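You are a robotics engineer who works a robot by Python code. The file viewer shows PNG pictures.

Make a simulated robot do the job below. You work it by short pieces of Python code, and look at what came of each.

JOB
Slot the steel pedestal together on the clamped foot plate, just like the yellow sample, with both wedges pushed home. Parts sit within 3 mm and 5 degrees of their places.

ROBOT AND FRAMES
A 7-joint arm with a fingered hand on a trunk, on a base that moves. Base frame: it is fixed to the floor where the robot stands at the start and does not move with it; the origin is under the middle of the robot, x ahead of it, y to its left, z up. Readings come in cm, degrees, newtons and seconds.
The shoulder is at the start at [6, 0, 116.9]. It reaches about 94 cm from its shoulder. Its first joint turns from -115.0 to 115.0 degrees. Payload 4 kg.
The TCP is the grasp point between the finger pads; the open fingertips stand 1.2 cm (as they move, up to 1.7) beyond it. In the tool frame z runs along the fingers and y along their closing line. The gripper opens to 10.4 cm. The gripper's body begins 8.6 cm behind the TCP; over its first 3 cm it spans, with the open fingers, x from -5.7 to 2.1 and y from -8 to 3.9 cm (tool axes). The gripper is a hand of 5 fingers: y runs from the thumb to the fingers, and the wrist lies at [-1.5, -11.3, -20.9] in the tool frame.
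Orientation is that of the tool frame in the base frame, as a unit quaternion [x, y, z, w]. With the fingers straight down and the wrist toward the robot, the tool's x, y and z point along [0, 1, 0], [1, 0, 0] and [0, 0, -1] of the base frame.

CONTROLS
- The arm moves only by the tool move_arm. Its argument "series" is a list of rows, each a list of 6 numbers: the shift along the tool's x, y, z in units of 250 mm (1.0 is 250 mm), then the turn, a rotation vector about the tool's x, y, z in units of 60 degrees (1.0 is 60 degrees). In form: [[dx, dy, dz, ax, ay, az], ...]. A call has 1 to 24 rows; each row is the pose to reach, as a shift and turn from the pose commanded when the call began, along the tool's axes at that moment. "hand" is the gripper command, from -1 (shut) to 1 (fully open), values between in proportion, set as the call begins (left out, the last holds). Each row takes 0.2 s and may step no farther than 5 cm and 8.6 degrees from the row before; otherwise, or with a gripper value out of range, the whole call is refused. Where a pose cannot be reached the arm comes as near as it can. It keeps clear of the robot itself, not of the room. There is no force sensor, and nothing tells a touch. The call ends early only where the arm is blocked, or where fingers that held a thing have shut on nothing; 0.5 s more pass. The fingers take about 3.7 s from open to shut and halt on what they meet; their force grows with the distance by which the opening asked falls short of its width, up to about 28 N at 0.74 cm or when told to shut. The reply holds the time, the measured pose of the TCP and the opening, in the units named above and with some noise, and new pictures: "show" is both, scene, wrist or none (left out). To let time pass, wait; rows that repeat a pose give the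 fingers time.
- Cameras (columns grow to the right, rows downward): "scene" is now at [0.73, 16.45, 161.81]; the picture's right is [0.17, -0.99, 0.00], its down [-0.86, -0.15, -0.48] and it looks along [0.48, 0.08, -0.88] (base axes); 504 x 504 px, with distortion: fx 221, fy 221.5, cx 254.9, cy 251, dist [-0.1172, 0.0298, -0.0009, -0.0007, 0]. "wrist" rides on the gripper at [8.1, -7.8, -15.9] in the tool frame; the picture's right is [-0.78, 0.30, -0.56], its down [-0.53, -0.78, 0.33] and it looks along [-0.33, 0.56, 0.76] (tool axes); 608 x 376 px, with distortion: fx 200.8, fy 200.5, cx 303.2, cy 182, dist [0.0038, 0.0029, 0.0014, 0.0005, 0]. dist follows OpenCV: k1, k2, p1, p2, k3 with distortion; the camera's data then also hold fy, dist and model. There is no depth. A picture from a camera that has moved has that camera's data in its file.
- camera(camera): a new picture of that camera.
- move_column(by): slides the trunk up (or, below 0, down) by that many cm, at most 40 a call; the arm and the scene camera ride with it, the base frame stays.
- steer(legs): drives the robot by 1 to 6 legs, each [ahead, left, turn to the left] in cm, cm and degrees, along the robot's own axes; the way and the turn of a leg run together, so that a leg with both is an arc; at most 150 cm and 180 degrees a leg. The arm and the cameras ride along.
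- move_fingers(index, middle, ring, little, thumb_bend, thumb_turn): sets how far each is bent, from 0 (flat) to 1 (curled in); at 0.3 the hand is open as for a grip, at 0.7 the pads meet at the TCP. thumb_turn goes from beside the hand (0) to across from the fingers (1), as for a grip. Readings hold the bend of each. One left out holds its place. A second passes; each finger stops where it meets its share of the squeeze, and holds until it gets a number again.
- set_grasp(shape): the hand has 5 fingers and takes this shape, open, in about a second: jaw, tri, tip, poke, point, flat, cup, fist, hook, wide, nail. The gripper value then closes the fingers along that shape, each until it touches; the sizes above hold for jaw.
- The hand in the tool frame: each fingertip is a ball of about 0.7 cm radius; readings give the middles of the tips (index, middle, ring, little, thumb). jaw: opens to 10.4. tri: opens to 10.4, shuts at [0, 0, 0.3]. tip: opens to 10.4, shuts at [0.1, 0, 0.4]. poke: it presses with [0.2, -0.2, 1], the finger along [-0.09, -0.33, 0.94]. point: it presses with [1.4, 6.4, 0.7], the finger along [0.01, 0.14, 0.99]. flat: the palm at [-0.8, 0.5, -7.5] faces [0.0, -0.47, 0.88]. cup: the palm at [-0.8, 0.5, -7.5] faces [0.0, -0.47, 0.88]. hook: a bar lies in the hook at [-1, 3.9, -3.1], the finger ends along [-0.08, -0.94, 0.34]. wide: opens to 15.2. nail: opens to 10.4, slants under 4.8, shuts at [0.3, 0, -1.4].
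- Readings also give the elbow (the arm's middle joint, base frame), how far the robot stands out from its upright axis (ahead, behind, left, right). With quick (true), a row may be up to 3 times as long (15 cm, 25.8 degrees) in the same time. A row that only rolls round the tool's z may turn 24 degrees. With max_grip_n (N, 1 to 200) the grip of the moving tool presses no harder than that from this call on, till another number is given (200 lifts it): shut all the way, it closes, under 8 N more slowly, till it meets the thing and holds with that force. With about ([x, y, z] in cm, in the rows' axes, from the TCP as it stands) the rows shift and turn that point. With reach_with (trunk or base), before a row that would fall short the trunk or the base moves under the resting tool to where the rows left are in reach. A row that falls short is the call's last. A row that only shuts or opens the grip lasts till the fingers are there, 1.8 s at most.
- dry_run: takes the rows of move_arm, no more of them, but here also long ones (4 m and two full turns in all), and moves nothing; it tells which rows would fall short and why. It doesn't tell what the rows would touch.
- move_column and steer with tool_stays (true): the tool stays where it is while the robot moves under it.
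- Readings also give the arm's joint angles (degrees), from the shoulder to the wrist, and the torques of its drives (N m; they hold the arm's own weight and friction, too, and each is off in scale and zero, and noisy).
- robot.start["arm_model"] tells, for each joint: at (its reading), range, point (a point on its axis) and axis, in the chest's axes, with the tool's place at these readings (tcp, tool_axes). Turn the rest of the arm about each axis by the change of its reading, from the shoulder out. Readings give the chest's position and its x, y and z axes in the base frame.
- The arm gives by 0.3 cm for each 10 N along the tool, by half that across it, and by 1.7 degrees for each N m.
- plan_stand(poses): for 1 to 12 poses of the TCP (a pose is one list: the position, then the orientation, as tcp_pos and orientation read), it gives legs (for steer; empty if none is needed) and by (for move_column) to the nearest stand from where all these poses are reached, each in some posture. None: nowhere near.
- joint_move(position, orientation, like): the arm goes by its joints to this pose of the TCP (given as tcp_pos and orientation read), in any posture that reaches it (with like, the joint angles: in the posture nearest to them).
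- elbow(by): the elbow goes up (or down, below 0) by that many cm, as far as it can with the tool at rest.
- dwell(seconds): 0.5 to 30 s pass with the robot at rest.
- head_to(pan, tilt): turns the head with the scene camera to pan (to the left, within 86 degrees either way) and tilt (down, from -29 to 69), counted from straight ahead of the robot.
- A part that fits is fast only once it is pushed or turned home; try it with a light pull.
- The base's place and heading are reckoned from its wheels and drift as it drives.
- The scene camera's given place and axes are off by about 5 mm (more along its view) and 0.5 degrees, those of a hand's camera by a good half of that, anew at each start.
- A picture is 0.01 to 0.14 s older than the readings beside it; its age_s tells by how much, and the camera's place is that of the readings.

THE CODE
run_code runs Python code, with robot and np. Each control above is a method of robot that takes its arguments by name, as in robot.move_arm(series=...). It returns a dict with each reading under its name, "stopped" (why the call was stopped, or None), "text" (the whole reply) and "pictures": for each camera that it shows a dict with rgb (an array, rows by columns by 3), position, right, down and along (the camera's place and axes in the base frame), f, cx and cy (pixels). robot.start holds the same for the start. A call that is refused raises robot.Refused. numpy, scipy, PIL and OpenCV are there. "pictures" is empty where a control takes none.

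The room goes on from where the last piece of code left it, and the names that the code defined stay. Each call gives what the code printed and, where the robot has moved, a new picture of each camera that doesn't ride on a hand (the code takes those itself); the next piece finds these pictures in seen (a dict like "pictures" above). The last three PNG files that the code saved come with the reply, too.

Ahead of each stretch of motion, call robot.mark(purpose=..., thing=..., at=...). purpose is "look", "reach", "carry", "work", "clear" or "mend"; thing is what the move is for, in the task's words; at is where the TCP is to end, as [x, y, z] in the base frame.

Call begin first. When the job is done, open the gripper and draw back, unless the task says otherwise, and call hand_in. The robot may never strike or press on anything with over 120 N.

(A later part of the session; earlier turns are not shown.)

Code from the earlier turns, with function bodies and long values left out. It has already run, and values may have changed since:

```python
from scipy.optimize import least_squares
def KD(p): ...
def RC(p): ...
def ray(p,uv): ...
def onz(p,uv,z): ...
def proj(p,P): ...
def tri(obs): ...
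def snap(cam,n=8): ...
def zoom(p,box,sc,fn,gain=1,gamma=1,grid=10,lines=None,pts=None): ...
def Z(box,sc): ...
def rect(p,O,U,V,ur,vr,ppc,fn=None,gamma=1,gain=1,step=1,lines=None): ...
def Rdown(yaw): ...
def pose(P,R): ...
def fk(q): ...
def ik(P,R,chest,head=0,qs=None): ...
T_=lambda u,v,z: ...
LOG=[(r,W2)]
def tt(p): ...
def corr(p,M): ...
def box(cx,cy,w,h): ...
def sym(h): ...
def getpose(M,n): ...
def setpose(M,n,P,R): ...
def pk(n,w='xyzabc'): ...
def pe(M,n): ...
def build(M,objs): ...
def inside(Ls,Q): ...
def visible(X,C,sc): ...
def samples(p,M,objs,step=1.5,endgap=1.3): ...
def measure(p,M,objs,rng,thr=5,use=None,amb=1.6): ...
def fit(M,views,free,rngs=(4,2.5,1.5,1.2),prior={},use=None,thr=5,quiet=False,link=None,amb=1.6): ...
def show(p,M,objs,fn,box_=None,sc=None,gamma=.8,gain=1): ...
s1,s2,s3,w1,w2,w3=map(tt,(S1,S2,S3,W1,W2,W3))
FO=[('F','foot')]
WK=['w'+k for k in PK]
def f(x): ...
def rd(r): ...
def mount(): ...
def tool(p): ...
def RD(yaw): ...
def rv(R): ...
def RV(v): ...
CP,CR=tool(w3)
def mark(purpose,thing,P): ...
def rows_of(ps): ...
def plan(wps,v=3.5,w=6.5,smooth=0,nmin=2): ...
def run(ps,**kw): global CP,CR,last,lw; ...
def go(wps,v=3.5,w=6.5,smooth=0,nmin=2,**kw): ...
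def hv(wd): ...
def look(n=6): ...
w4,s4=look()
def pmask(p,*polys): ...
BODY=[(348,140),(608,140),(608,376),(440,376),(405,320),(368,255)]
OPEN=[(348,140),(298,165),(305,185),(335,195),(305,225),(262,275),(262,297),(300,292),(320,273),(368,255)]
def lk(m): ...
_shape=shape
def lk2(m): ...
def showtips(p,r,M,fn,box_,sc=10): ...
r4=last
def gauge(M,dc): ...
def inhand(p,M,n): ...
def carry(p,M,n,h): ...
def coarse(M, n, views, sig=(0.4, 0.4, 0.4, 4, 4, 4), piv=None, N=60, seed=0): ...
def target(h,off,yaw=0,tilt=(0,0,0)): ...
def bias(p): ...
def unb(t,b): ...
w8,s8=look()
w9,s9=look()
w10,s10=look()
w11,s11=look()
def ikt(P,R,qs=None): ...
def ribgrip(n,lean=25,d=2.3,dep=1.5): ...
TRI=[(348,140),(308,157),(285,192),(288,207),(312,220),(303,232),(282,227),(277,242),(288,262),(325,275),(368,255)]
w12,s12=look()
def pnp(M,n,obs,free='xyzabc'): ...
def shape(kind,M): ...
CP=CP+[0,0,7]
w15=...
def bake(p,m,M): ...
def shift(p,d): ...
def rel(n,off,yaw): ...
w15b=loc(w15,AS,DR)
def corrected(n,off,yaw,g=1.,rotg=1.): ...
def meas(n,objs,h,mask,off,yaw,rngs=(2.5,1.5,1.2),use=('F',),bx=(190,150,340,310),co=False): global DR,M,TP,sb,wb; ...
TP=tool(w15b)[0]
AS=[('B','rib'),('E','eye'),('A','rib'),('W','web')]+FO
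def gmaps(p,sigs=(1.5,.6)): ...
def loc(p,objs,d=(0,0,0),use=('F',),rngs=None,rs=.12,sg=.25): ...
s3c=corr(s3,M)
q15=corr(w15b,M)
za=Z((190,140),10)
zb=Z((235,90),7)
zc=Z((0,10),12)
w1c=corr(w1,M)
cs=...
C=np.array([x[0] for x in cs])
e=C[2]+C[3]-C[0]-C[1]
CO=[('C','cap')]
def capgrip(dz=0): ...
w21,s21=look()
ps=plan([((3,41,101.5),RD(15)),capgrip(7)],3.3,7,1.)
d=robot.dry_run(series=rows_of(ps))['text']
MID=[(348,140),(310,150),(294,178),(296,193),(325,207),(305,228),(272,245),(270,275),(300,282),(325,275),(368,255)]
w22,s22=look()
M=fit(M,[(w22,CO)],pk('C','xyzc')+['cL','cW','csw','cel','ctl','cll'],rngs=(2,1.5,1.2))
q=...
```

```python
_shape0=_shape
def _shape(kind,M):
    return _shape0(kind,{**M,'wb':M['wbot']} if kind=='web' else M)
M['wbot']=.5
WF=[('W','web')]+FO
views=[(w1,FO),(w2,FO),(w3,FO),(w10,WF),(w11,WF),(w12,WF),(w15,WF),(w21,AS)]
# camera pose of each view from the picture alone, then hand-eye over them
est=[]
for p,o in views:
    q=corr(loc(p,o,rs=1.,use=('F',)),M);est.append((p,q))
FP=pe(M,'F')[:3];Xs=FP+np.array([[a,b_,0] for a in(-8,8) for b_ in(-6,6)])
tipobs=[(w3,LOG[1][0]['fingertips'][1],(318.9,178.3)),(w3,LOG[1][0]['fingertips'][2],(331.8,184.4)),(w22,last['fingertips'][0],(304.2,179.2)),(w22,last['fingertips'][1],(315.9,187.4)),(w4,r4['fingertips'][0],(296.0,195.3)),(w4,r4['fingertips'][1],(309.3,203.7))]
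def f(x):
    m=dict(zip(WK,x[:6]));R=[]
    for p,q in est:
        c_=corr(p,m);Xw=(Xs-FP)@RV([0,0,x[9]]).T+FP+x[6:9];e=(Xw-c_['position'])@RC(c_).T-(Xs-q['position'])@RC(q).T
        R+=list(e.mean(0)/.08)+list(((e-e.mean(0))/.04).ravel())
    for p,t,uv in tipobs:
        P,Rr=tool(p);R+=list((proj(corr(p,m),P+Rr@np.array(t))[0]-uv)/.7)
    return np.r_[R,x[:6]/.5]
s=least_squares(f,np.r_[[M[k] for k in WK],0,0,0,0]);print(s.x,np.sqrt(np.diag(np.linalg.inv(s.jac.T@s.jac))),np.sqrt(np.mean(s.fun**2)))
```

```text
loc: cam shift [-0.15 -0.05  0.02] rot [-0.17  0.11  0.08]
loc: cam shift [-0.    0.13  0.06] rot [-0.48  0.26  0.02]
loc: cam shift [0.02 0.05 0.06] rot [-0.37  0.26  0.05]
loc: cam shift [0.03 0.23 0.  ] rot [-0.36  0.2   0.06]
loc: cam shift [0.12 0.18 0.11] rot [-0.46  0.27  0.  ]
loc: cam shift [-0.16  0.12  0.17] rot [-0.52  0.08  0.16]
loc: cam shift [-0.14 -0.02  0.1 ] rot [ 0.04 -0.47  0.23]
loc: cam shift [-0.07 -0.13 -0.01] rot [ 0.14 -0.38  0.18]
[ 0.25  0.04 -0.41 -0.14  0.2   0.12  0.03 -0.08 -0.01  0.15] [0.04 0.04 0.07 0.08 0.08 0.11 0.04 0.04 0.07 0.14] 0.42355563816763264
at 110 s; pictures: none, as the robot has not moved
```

```python
s=least_squares(lambda x:np.r_[f(x),(x[3:6]-[.06,.34,.31])/.1,x[9]/.03],s.x);print(s.x)
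M.update(zip(WK,map(float,s.x[:6])))
for n in 'FWABE':
    for i,k in enumerate('xyz'): M[n+'.'+k]+=float(s.x[6+i])
M.update(cL=16.97,cW=5.8,csw=.7,cel=3.92,ctl=2.1,cll=2.9)
M=fit(M,[(w22,CO)],pk('C','xyzc')+['cL','cW'],rngs=(2,1.5,1.2));print(pe(M,'F'))
GC=capgrip(-.03);GC=unb(GC,(bias(w22)[0]*.7,bias(w22)[1]))
go([GC],v=2)
w23,s23=look();pmask(w23,BODY,MID)
M=fit(M,[(w23,CO)],pk('C','xyzc'),rngs=(2.5,1.5,1.2));hC=inhand(w23,M,'C');print(hC[0],rv(tool(w23)[1]@RD(M['C.c']).T),last['fingertips'])
m=fit(M,[(w23,CO)],pk('C','xyzc')+['cL','cW'],rngs=(1.5,1.2))
show(w23,M,CO,'a.png',(185,130,370,290))
```

```text
[ 0.23  0.05 -0.44 -0.14  0.28  0.24  0.02 -0.06  0.    0.01]
n [237] rms 0.14 C.x=-10.86(0.02) C.y=37.17(0.03) C.z=86.94(0.07) C.c=0.10(0.11) cL=16.93(0.05) cW=5.79(0.03)
[19.21 44.28 85.85  0.    0.    0.  ]
t 112.6 cmd [-11.12  37.31  87.54] err [-0.07 -0.01 -0.03] rot err [ 0.11  0.12 -0.04] w 7.79
n [362] rms 0.19 C.x=-10.82(0.01) C.y=37.10(0.01) C.z=86.85(0.02) C.c=-0.02(0.06)
[-0.37 -0.2   0.66] [-0.25  0.05  0.12] [[0.54, 4.61, 0.47], [-1.13, 4.63, 0.48], [-2.77, 6.0, 0.0], [-4.34, 5.55, -1.82], [-0.36, -4.66, 0.22]]
n [363] rms 0.19 C.x=-10.82(0.02) C.y=37.10(0.02) C.z=86.86(0.04) C.c=-0.03(0.06) cL=16.93(0.03) cW=5.78(0.02)
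at 113 s; pictures: scene, a.png
```

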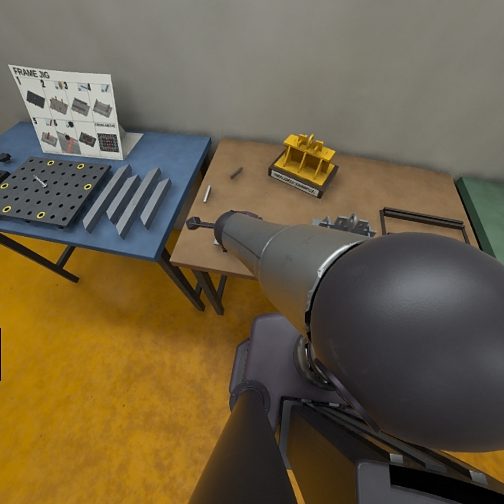

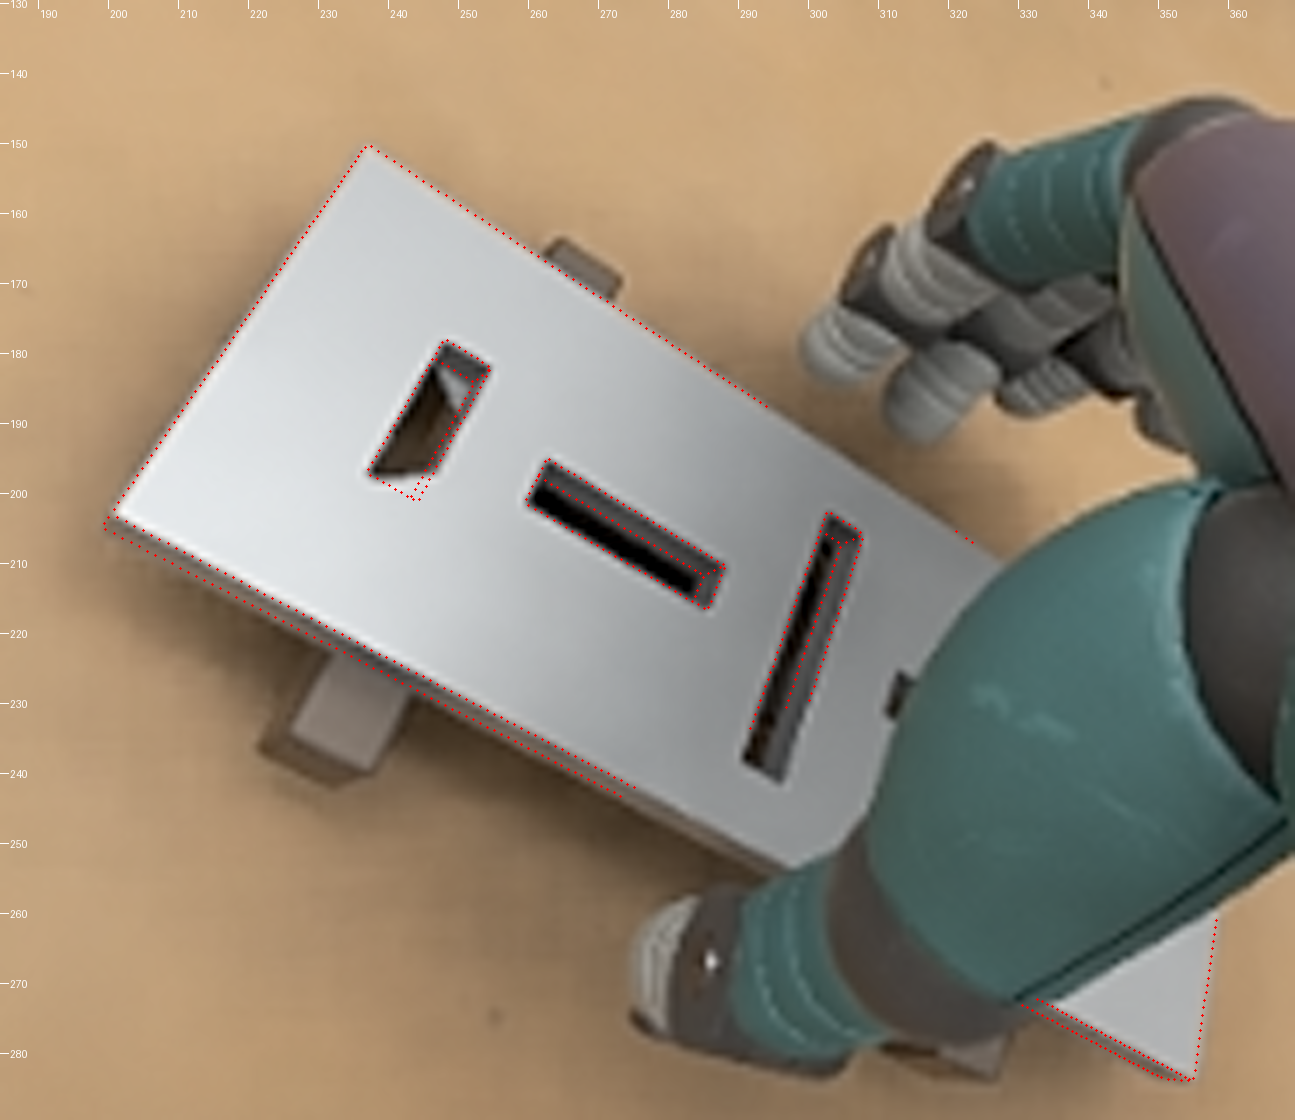

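```python
run([(CP+[.05,-.1,-.1],CR)])
r=robot.move_fingers(index=.54,middle=.54,thumb_bend=.54);print(r['fingertips'],r['bend'],r['gripper_width'],r['joint torques'])
CM=[(348,140),(310,150),(293,183),(296,197),(322,209),(308,222),(300,242),(276,243),(274,268),(300,276),(325,272),(368,255)]
w24=tt(snap('wrist',4));pmask(w24,BODY,CM)
M=fit(M,[(w24,CO)],pk('C'),rngs=(3,2,1.5,1.2));hC=inhand(w24,M,'C');print(hC[0])
mark('carry','cap plate',target(hC,(0,0,7))[0])
go([(CP+[0,0,4],CR)],v=1.5);print(last['fingertips'],last['joint torques'])
w25,s25=look();pmask(w25,BODY,CM);carry(w25,M,'C',hC)
M=coarse(M,'C',[(w25,CO)],sig=(.2,.2,.2,3,3,2))
M=fit(M,[(w25,CO)],pk('C'),rngs=(2,1.5,1.2));hC=inhand(w25,M,'C');print(hC[0])
show(w25,M,CO,'a.png',(185,130,370,290))
```

```text
t 113.3 cmd [-11.07  37.21  87.44] err [-0.03  0.06 -0.04] rot err [ 0.25  0.09 -0.01] w 7.79
[[0.58, 3.2, 0.39], [-1.14, 3.1, 0.48], [-2.77, 6.0, 0.0], [-4.34, 5.55, -1.82], [-0.03, -3.58, 0.28]] [0.51, 0.51, 0.3, 0.31, 0.48, 1.0] 5.29 [0.85, 5.48, -0.7, -5.93, -0.1, -0.3, 0.14]
n [391] rms 0.18 C.x=-10.90(0.01) C.y=36.98(0.01) C.z=86.86(0.02) C.a=-0.22(0.30) C.b=-0.01(0.19) C.c=-1.12(0.08)
[-0.2  -0.22  0.52]
t 115.7 cmd [-11.07  37.21  91.44] err [ 0.11  0.06 -0.  ] rot err [0.26 0.05 0.02] w 5.33
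[[0.57, 3.25, 0.5], [-1.14, 3.1, 0.48], [-2.77, 6.0, 0.0], [-4.34, 5.55, -1.82], [0.21, -3.59, 0.27]] [1.18, 3.57, -0.03, -9.04, -0.62, -0.1, 0.0]
coarse [-0.12  0.03 -0.15 -0.1   2.12 -2.21] [-285, -285, -285, -285, -285]
n [383] rms 0.17 C.x=-10.87(0.01) C.y=37.08(0.01) C.z=90.78(0.02) C.a=-0.42(0.32) C.b=2.13(0.22) C.c=-3.44(0.09)
[-0.09 -0.19  0.66]
at 116 s; pictures: scene, a.png
```

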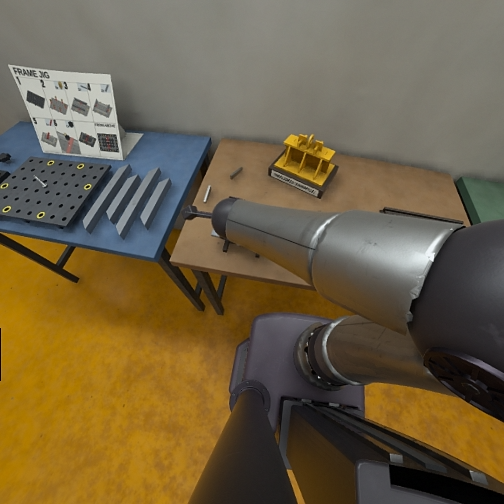

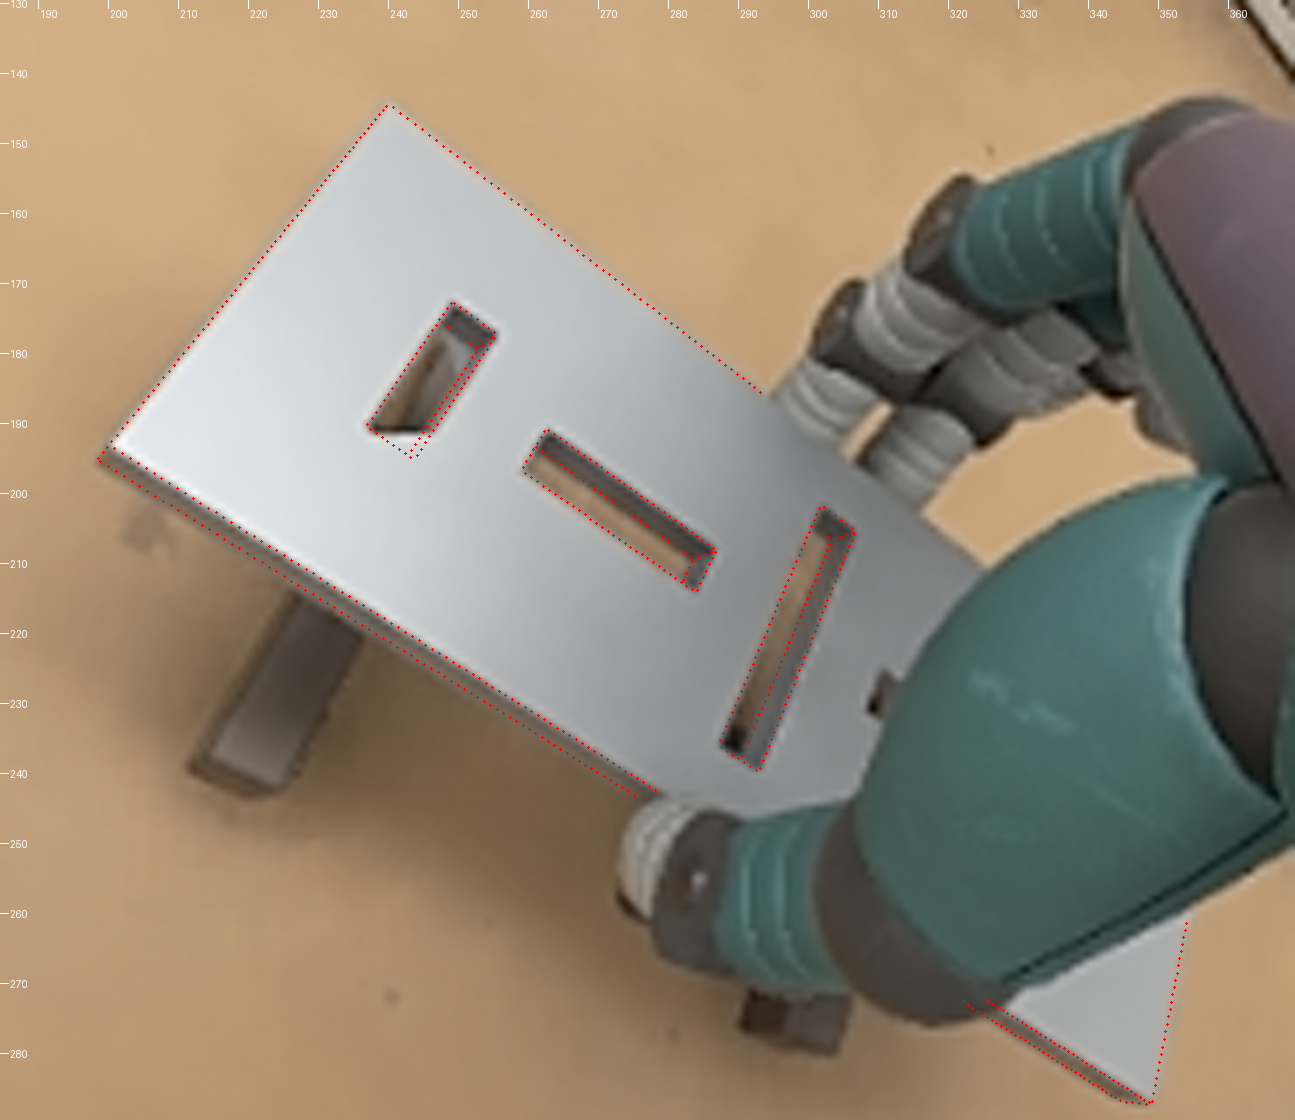

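```python
print(last['joint angles'])
B0=(np.array([.03,0,0]),RV([.25,-.05,0]))
wp=[unb(target(hC,(-20,-4,13.3)),B0),unb(target(hC,(0,0,13.3)),B0),unb(target(hC,(0,0,12.7)),B0)]
ps=plan(wp,2.3,6,.6);d=robot.dry_run(series=rows_of(ps))['text'];print(len(ps),d[:60])
assert d.startswith('every')
run(ps);print(last['joint angles'],last['fingertips'])
AS=CO+[('B','rib'),('E','eye'),('A','rib'),('W','web')]+FO;US=('F','W','E','A','B');DR=np.zeros(3);carry(lw,M,'C',hC)
hC=meas('C',AS,hC,CM,(0,0,7),0,co=True,use=US,bx=(150,130,370,320))
show(sb,M,AS,'b.png',(290,170,400,270))
```

```text
[66.2, -5.1, 117.2, 125.1, -42.9, 36.6, 84.5]
18 every row is in reach
fingertips at the last pose, as now be
t 120.3 cmd [19.05 44.47 99.21] err [ 0.1  -0.07 -0.06] rot err [0.21 0.09 0.1 ] w 5.33
[96.3, 55.3, 121.8, 124.2, -69.4, 64.0, 41.1] [[0.57, 3.25, 0.5], [-1.14, 3.1, 0.48], [-2.77, 6.0, 0.0], [-4.34, 5.55, -1.82], [0.21, -3.59, 0.27]]
loc: cam shift [-0.06 -0.09 -0.03] rot [-0.   -0.06 -0.07]
coarse [-0.    0.04 -0.07  0.21 -0.72 -0.57] [-267, -267, -267, -267, -266]
n [335] rms 0.18 C.x=19.23(0.01) C.y=44.11(0.01) C.z=98.49(0.02) C.a=0.05(0.32) C.b=-0.27(0.21) C.c=-0.22(0.09)
rel C [ 0.02 -0.18  5.64  0.04 -0.27 -0.22]
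in hand [-0.07 -0.2   0.64] change [ 0.01 -0.   -0.02] [-0.06 -0.35  0.25] tq [1.45, -10.36, 7.89, -7.49, -0.67, -1.02, 0.1]
at 120 s; pictures: scene, a.png, b.png
```

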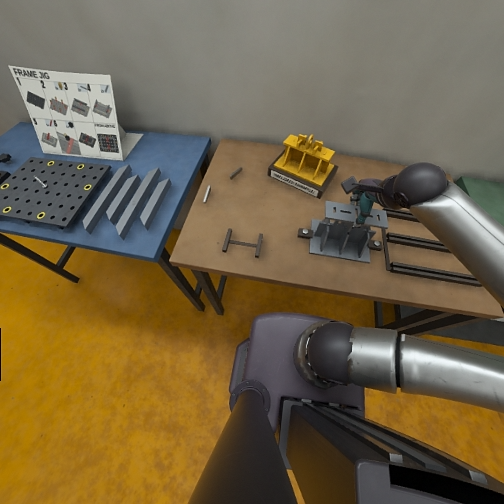

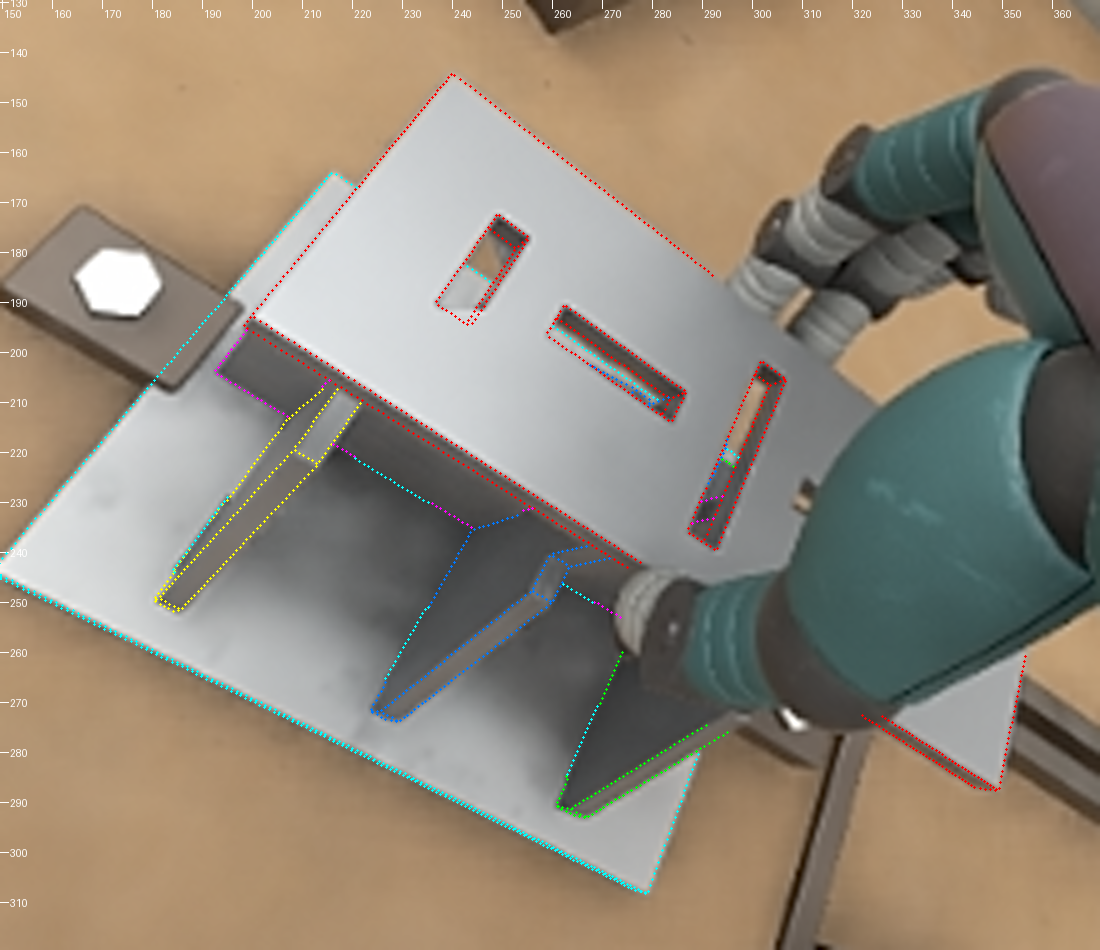

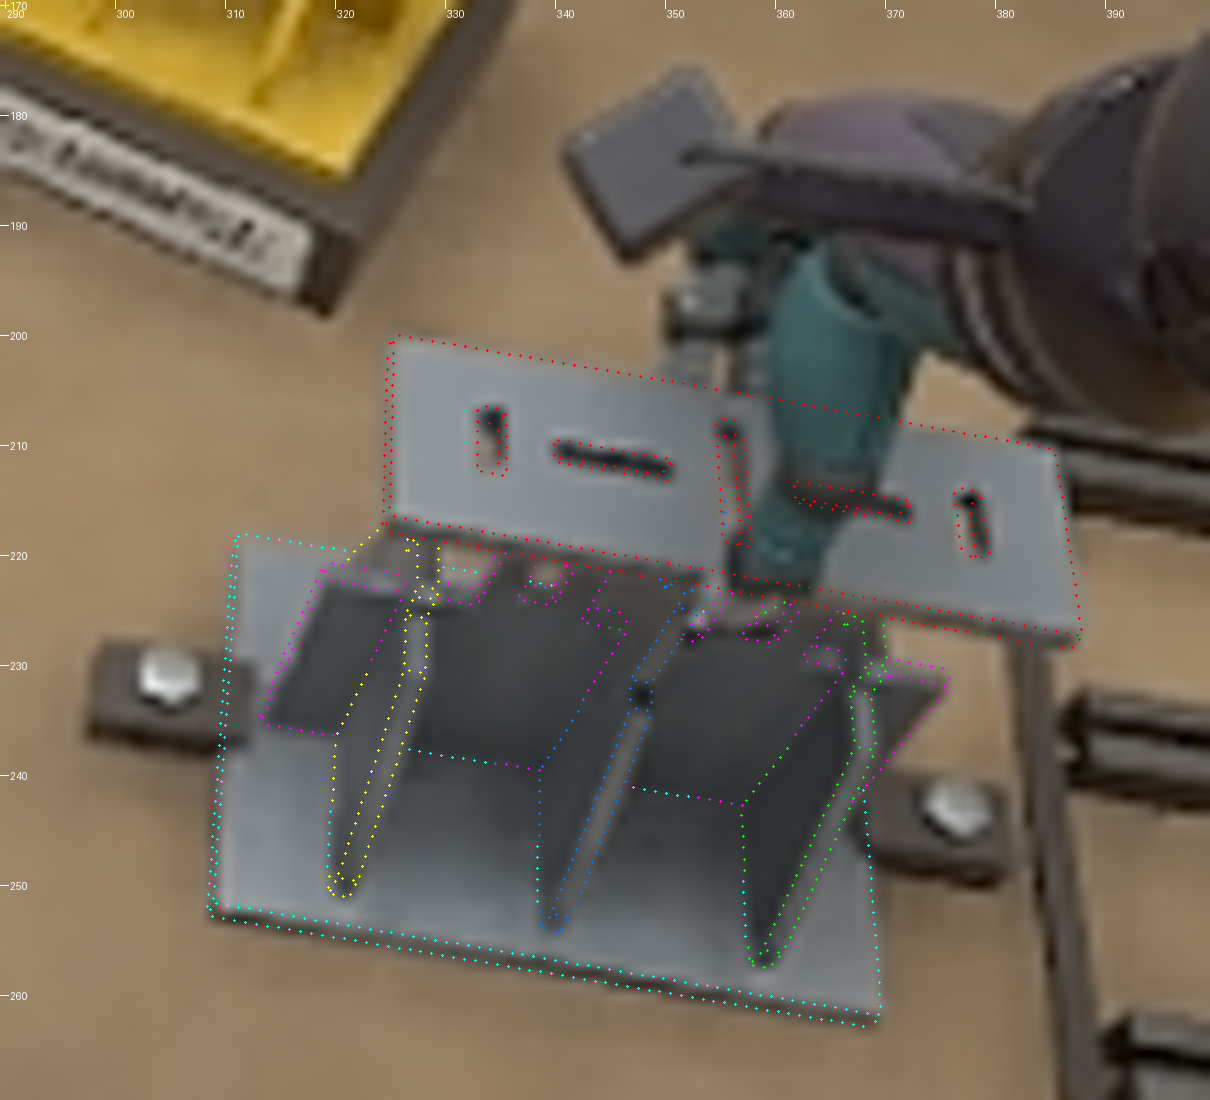

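```python
t=corrected('C',(0.01,-.02,12.45),0,rotg=.7);run([t]+[(t[0]+[0,0,-z],t[1]) for z in(.1,.3,.55,.85,1.1,1.25)])
hC=meas('C',AS,hC,CM,(0,0,7),0,use=US,bx=(170,135,370,310))
```

```text
t 122.1 cmd [19.04 44.62 97.77] err [ 0.22 -0.09  0.27] rot err [ 0.39  0.04 -0.01] w 5.23
loc: cam shift [-0.11 -0.01  0.07] rot [-0.   -0.13 -0.09]
n [60] rms 0.16 C.x=19.32(0.02) C.y=44.36(0.04) C.z=97.33(0.05) C.a=-0.74(0.85) C.b=-1.77(0.50) C.c=-0.48(0.31)
rel C [ 0.11  0.08  4.48 -0.74 -1.77 -0.49]
in hand [-0.08 -0.16  0.8 ] change [-0.    0.04  0.16] [ 1.05 -1.51  0.26] tq [1.4, -9.49, 4.4, -3.6, 0.06, -0.25, 0.04]
at 122 s; pictures: scene, a.png
```

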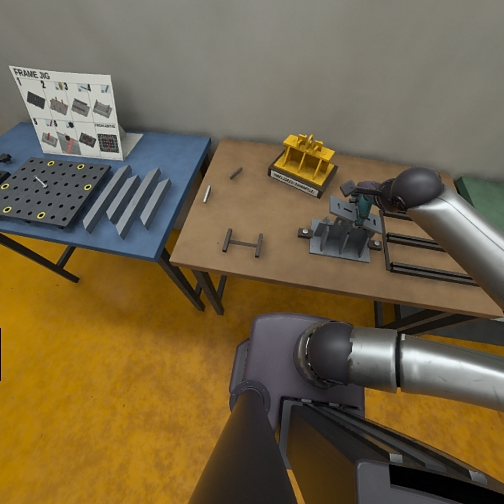

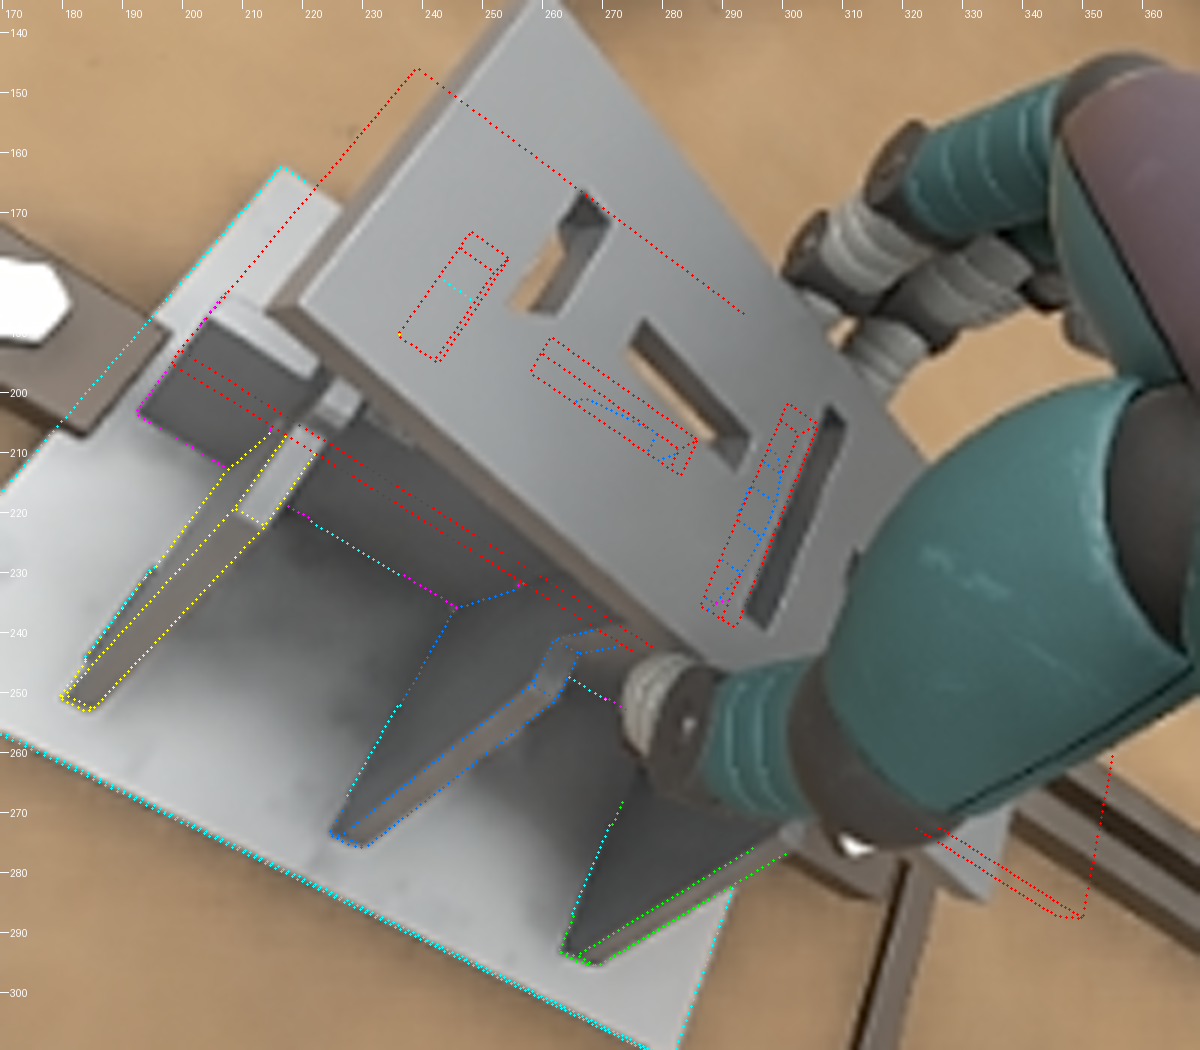

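```python
w26,s26=wb,sb;z=Z((170,135),6);print(last['fingertips'],last['bend'])
M=pnp(M,'C',[(w26,X,z(*u)) for X,u in[((-8.47,-2.9,.6),(299,303)),((-8.47,-2.9,0),(267,311)),((-.35,-1.96,.6),(742,617)),((.35,-1.96,.6),(768,631)),((-.35,1.96,.6),(829,405)),((.35,1.96,.6),(848,420)),((8.47,-2.9,.6),(987,899)),((-4.45,-.35,.6),(625,350)),((-4.45,.35,.6),(643,318)),((-1.55,.35,.6),(751,435))]])
M=fit(M,[(w26,AS)],pk('C')+['ct'],rngs=(2,1.5,1.2),use=['C'],prior={'ct':.1});rel('C',(0,0,0),0);hC=inhand(w26,M,'C');print(hC[0])
P,R=tool(w26);Q,S=getpose(M,'C');print('tips in cap frame',[(S.T@(P+R@np.array(t)-Q)) for t in last['fingertips']],P-CP)
show(w26,M,AS,'a.png',(170,115,370,310));show(s26,M,AS,'b.png',(290,170,400,270))
```

```text
[[0.53, 3.2, 0.44], [-1.14, 3.1, 0.48], [-2.77, 6.0, 0.0], [-4.34, 5.55, -1.82], [0.24, -3.51, 0.4]] [0.51, 0.51, 0.3, 0.31, 0.49, 0.99]
pnp [19.34 44.34 98.09 -0.04 18.33  0.36] [-0.19  0.29  0.24 -0.06  0.16 -1.05  0.02  0.53 -0.32 -0.98 -0.03  0.65 -0.18  0.37 -0.38  0.6   0.07 -0.51  0.56  0.12]
n [366] rms 0.11 C.x=19.32(0.01) C.y=44.31(0.02) C.z=97.98(0.03) C.a=-0.02(0.25) C.b=17.80(0.16) C.c=-0.06(0.09) ct=0.72(0.02)
rel C [ 0.12  0.02 12.13 -0.01 17.8  -0.06]
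[-0.1  -0.21  0.15]
tips in cap frame [array([-0.71,  3.36, -0.53]), array([ 0.88,  3.37, -0.  ]), array([2.06, 6.36, 0.96]), array([2.95, 6.  , 3.21]), array([-0.03, -3.32, -0.3 ])] [ 0.16 -0.11  0.36]
at 122 s; pictures: a.png, b.png
```

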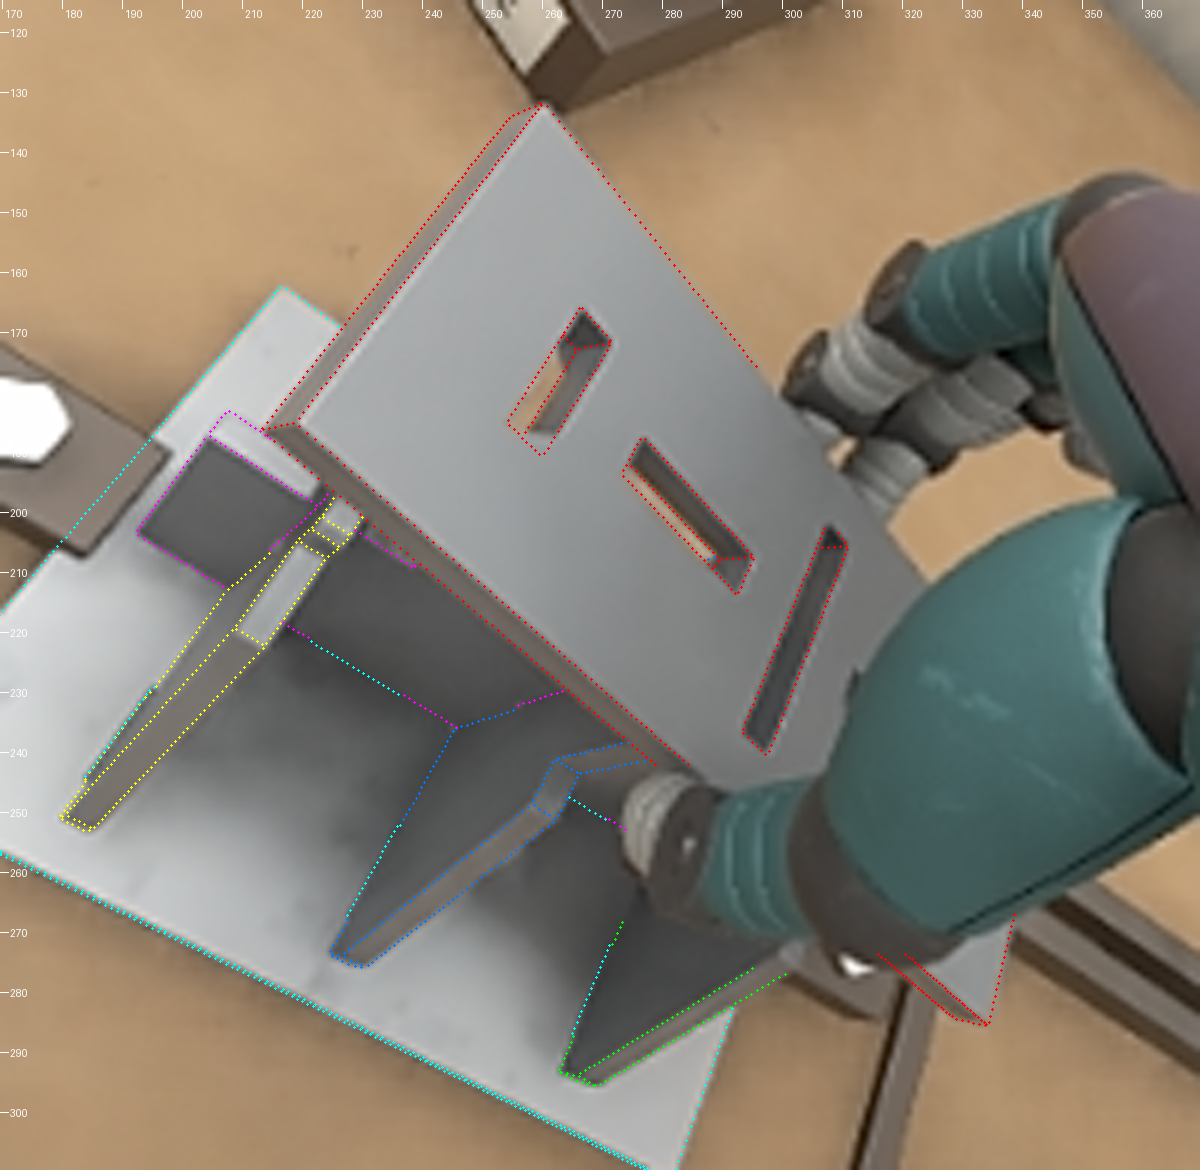

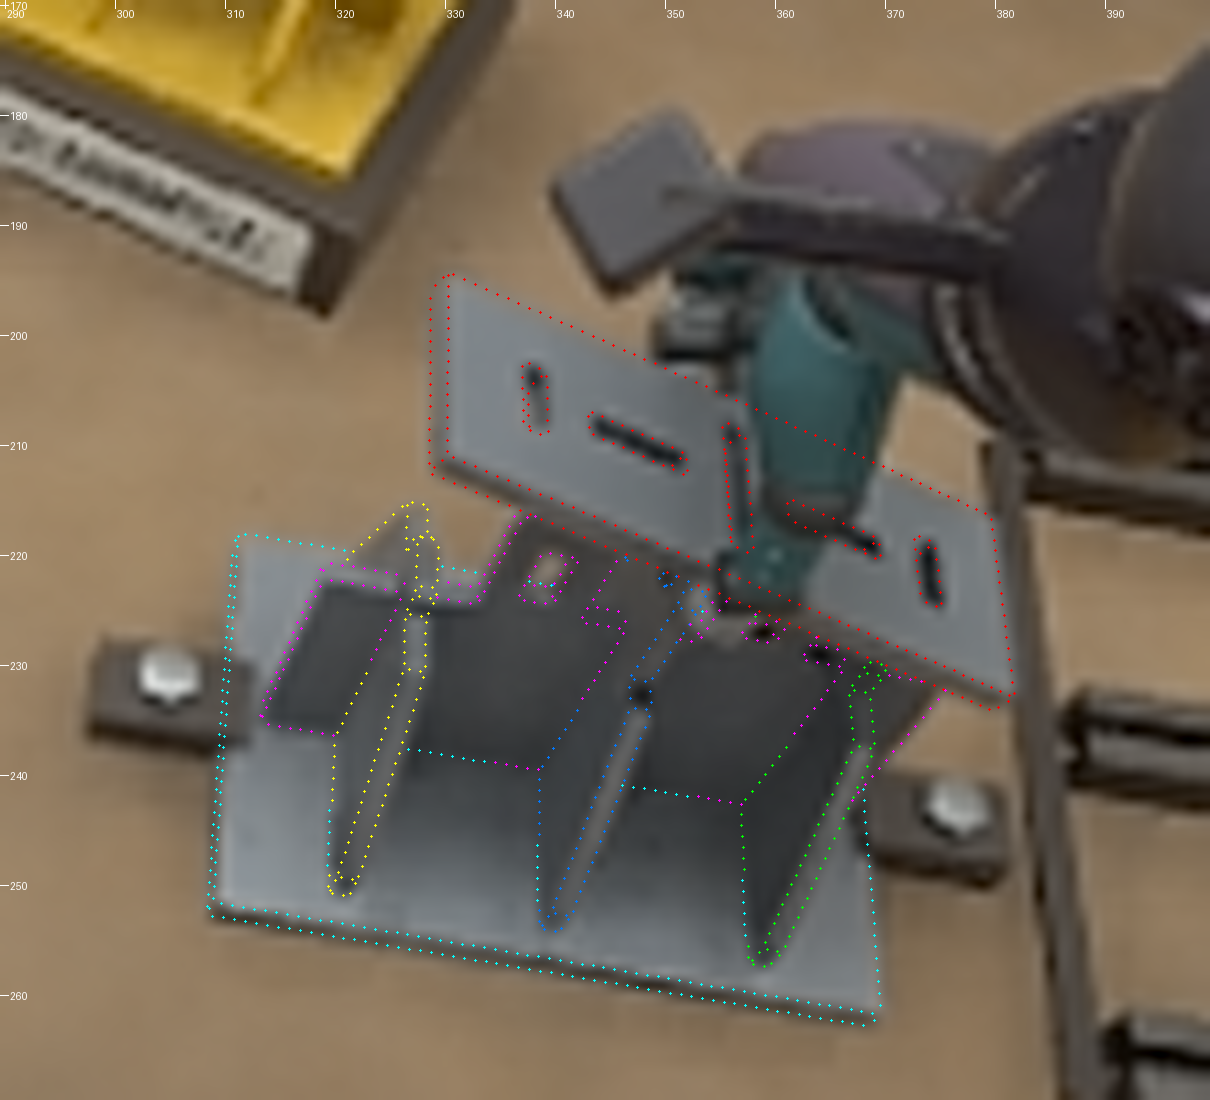

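```python
Q,S=getpose(M,'C');setpose(M,'C',Q-S@[0,0,.78-M['ct']],S);M['ct']=.78;hC=inhand(w26,M,'C')
A5=AS[1:]
w21b=loc(w21,A5,use=('F',));m=fit(M,[(w21b,A5),(w26,AS)],pk('E','xya')+pk('A','xy')+pk('B','xy')+pk('W','xya'),rngs=(1.5,1.2),use=list('EABW'));print(pe(M,'F'))
mark('mend','cap plate',target(hC,(0,0,7))[0])
FP=pe(M,'F')[:3];piv=FP+[.26,0,12.0];bi=np.array([.08,-.13,-.05])
def about(P,R,deg,piv): 
    dR=RV([0,deg,0]);return piv+dR@(P+bi-piv)-bi,dR@R
P1=CP+[-.1,0,.3];P2=CP+[-.24,0,.35];R0_=CR.copy()
run([(P1,R0_),(P2,R0_)]+[about(P2,R0_,-a,piv) for a in(1.5,4,6)])
hC=meas('C',AS,hC,CM,(0,0,7),0,co=True,use=US,bx=(170,115,370,310));print(TP-CP,last['fingertips'])
```

```text
loc: cam shift [ 0.01 -0.01 -0.1 ] rot [ 0.01 -0.02 -0.01]
n [332, 266] rms 0.13 E.x=19.17(0.02) E.y=44.28(0.02) E.a=0.07(0.14) A.x=13.23(0.01) A.y=44.24(0.02) B.x=25.21(0.01) B.y=44.27(0.01) W.x=19.23(0.01) W.y=44.26(0.01) W.a=0.03(0.10)
[19.21 44.28 85.85  0.    0.    0.  ]
t 123.6 cmd [18.78 44.62 98.06] err [ 0.05 -0.09  0.02] rot err [ 0.17 -0.06 -0.22] w 5.14
loc: cam shift [ 0.17 -0.03  0.11] rot [-0.08  0.1   0.06]
coarse [ 0.12  0.05 -0.06  1.09  4.3   0.17] [-233, -233, -233, -233, -233]
n [320] rms 0.13 C.x=19.20(0.02) C.y=44.34(0.02) C.z=97.89(0.02) C.a=0.85(0.24) C.b=16.34(0.14) C.c=0.34(0.09)
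rel C [-0.01  0.06  5.04  0.79 16.34  0.22]
in hand [-0.18 -0.16  0.29] change [-0.1   0.04  0.08] [-1.44  4.33 -0.11] tq [0.2, -9.76, 5.45, -5.49, 0.2, -0.68, 0.11]
[ 0.19 -0.13  0.1 ] [[0.57, 3.11, 0.4], [-1.21, 3.3, 0.47], [-2.77, 6.0, 0.0], [-4.34, 5.55, -1.82], [0.12, -3.5, 0.3]]
at 124 s; pictures: scene, a.png
```

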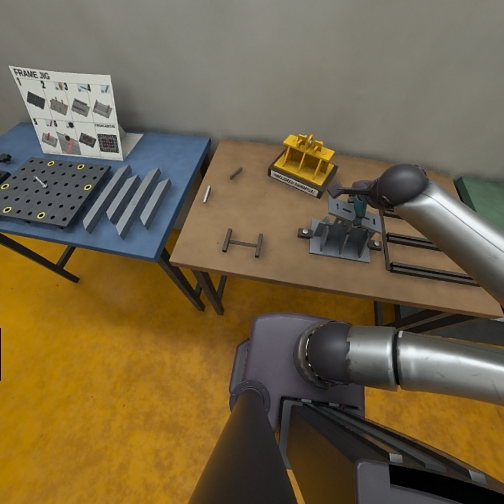

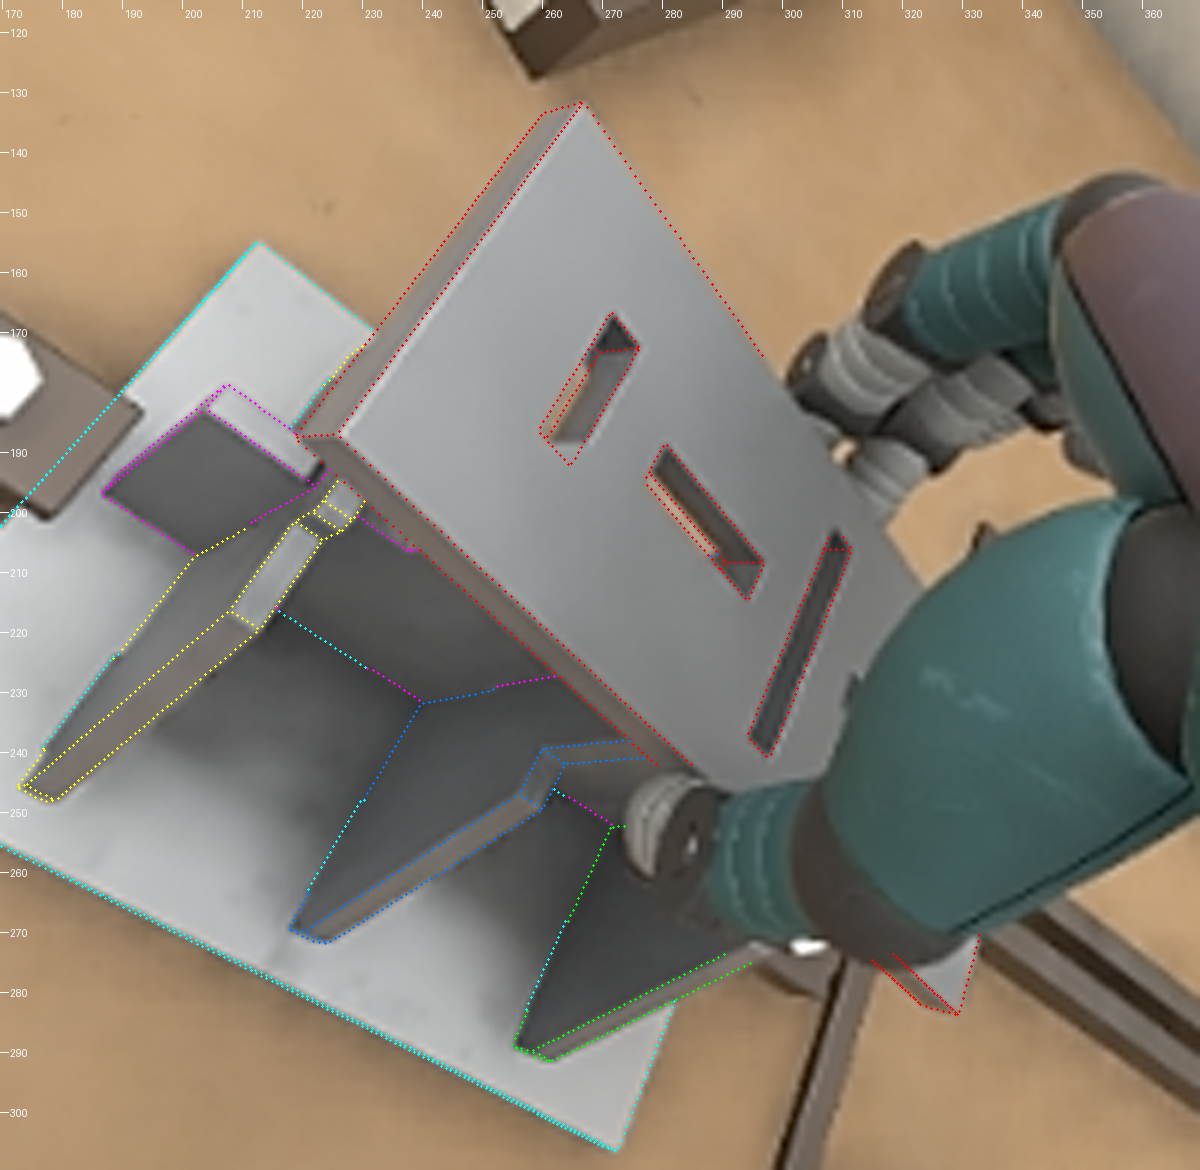

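```python
run([(CP+[-.12,-.02,.03],CR),(CP+[-.25,-.04,.03],CR),(CP+[-.27,-.04,-.05],CR),(CP+[-.27,-.04,-.18],CR)])
hC=meas('C',AS,hC,CM,(0,0,7),0,co=True,use=US,bx=(170,115,370,310));print(TP-CP,last['fingertips'])
m=fit(M,[(wb,AS)],pk('E','xa'),rngs=(1.5,1.2),use=['E'])
```

```text
t 124.7 cmd [18.51 44.58 97.88] err [ 0.29 -0.18 -0.03] rot err [ 0.01 -0.18 -0.2 ] w 5.19
loc: cam shift [0.03 0.1  0.02] rot [-0.03  0.09  0.02]
coarse [-0.03  0.   -0.12  0.47 -5.51 -0.24] [-237, -237, -237, -237, -237]
n [357] rms 0.11 C.x=19.03(0.01) C.y=44.35(0.01) C.z=97.50(0.02) C.a=1.25(0.24) C.b=10.63(0.14) C.c=0.15(0.08)
rel C [-0.18  0.06  4.65  1.23 10.63  0.03]
in hand [-0.16 -0.17  0.37] change [ 0.02 -0.    0.08] [-0.13 -5.6   0.33] tq [0.69, -8.8, 6.99, -7.04, -0.55, -1.26, 0.15]
[ 0.29 -0.08 -0.03] [[0.68, 3.15, 0.43], [-1.21, 3.3, 0.47], [-2.77, 6.0, 0.0], [-4.34, 5.55, -1.82], [0.26, -3.51, 0.32]]
n [77] rms 0.10 E.x=19.26(0.02) E.a=-0.90(0.19)
at 125 s; pictures: scene, a.png
```

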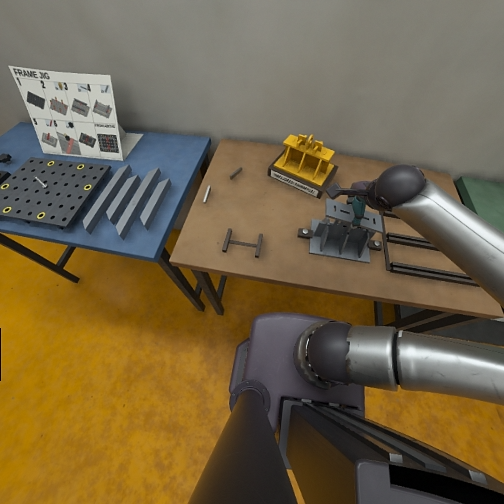

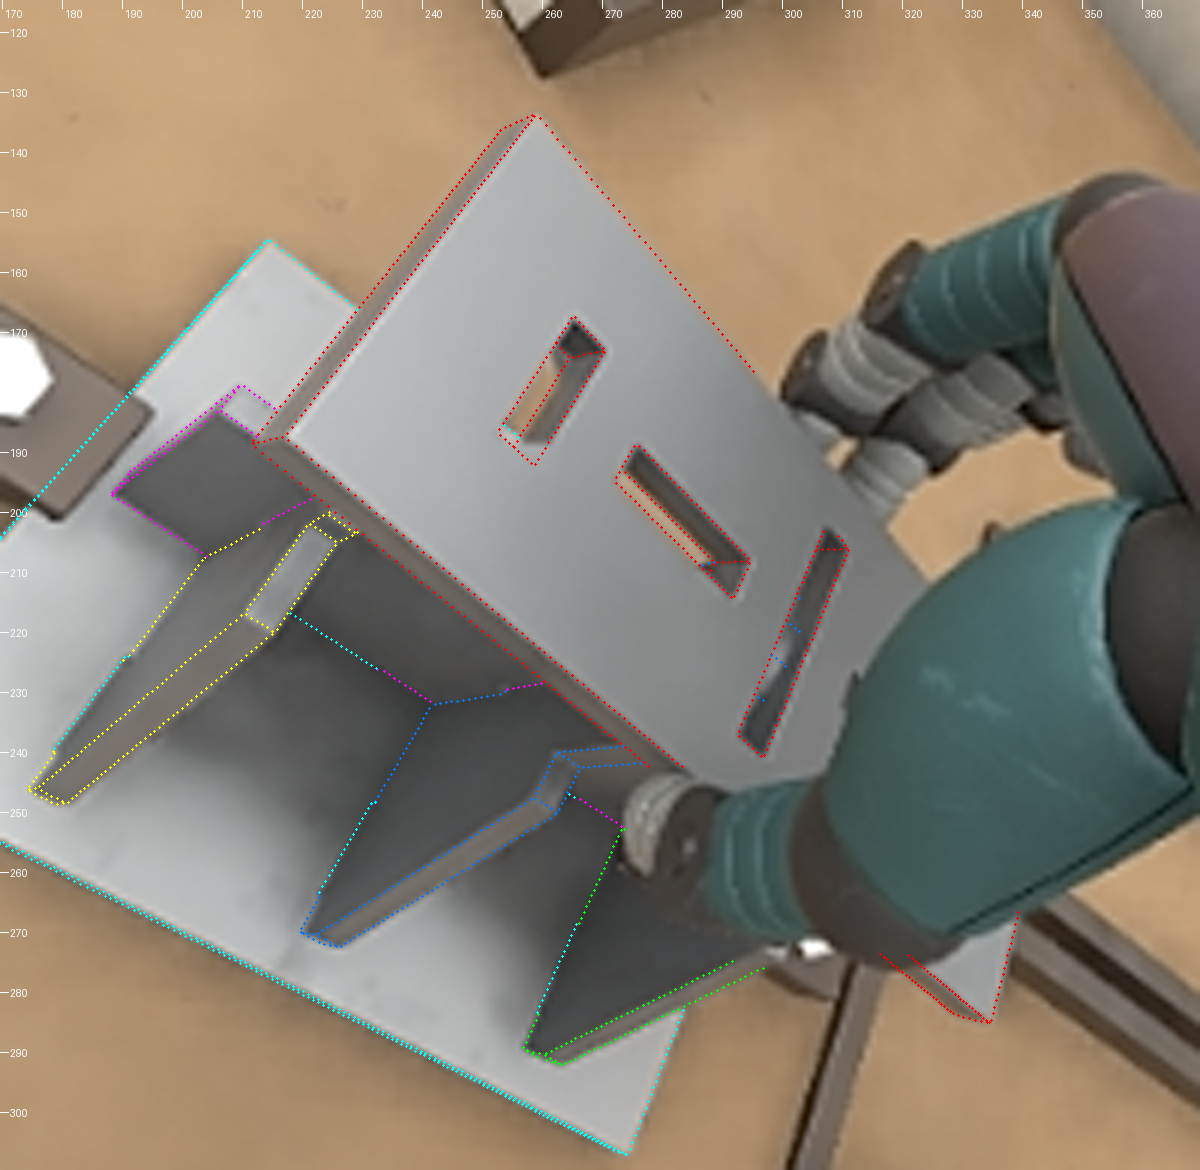

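```python
run([(CP+[.05,-.03,-.1],CR),(CP+[.11,-.06,-.3],CR),(CP+[.16,-.08,-.5],CR),(CP+[.19,-.08,-.62],CR)])
hC=meas('C',AS,hC,CM,(0,0,7),0,co=True,use=US,bx=(170,115,370,310));print(TP-CP,last['fingertips'])
```

```text
t 125.9 cmd [18.7  44.5  97.26] err [ 0.25 -0.05  0.08] rot err [-0.01 -0.14 -0.07] w 5.19
loc: cam shift [0.03 0.1  0.01] rot [-0.07  0.   -0.04]
coarse [-0.04  0.03  0.    0.45 -3.77 -0.39] [-244, -244, -244, -244, -244]
n [341] rms 0.10 C.x=19.17(0.01) C.y=44.37(0.01) C.z=97.05(0.02) C.a=1.21(0.26) C.b=7.01(0.14) C.c=-0.02(0.07)
rel C [-0.04  0.08  4.2   1.21  7.01 -0.09]
in hand [-0.13 -0.17  0.31] change [ 0.03 -0.   -0.07] [ 0.23 -3.57  0.23] tq [1.8, -8.69, 5.77, -6.31, -0.58, -0.53, 0.09]
[0.28 0.03 0.07] [[0.68, 3.15, 0.43], [-1.21, 3.3, 0.47], [-2.77, 6.0, 0.0], [-4.34, 5.55, -1.82], [0.26, -3.51, 0.32]]
at 126 s; pictures: scene, a.png
```

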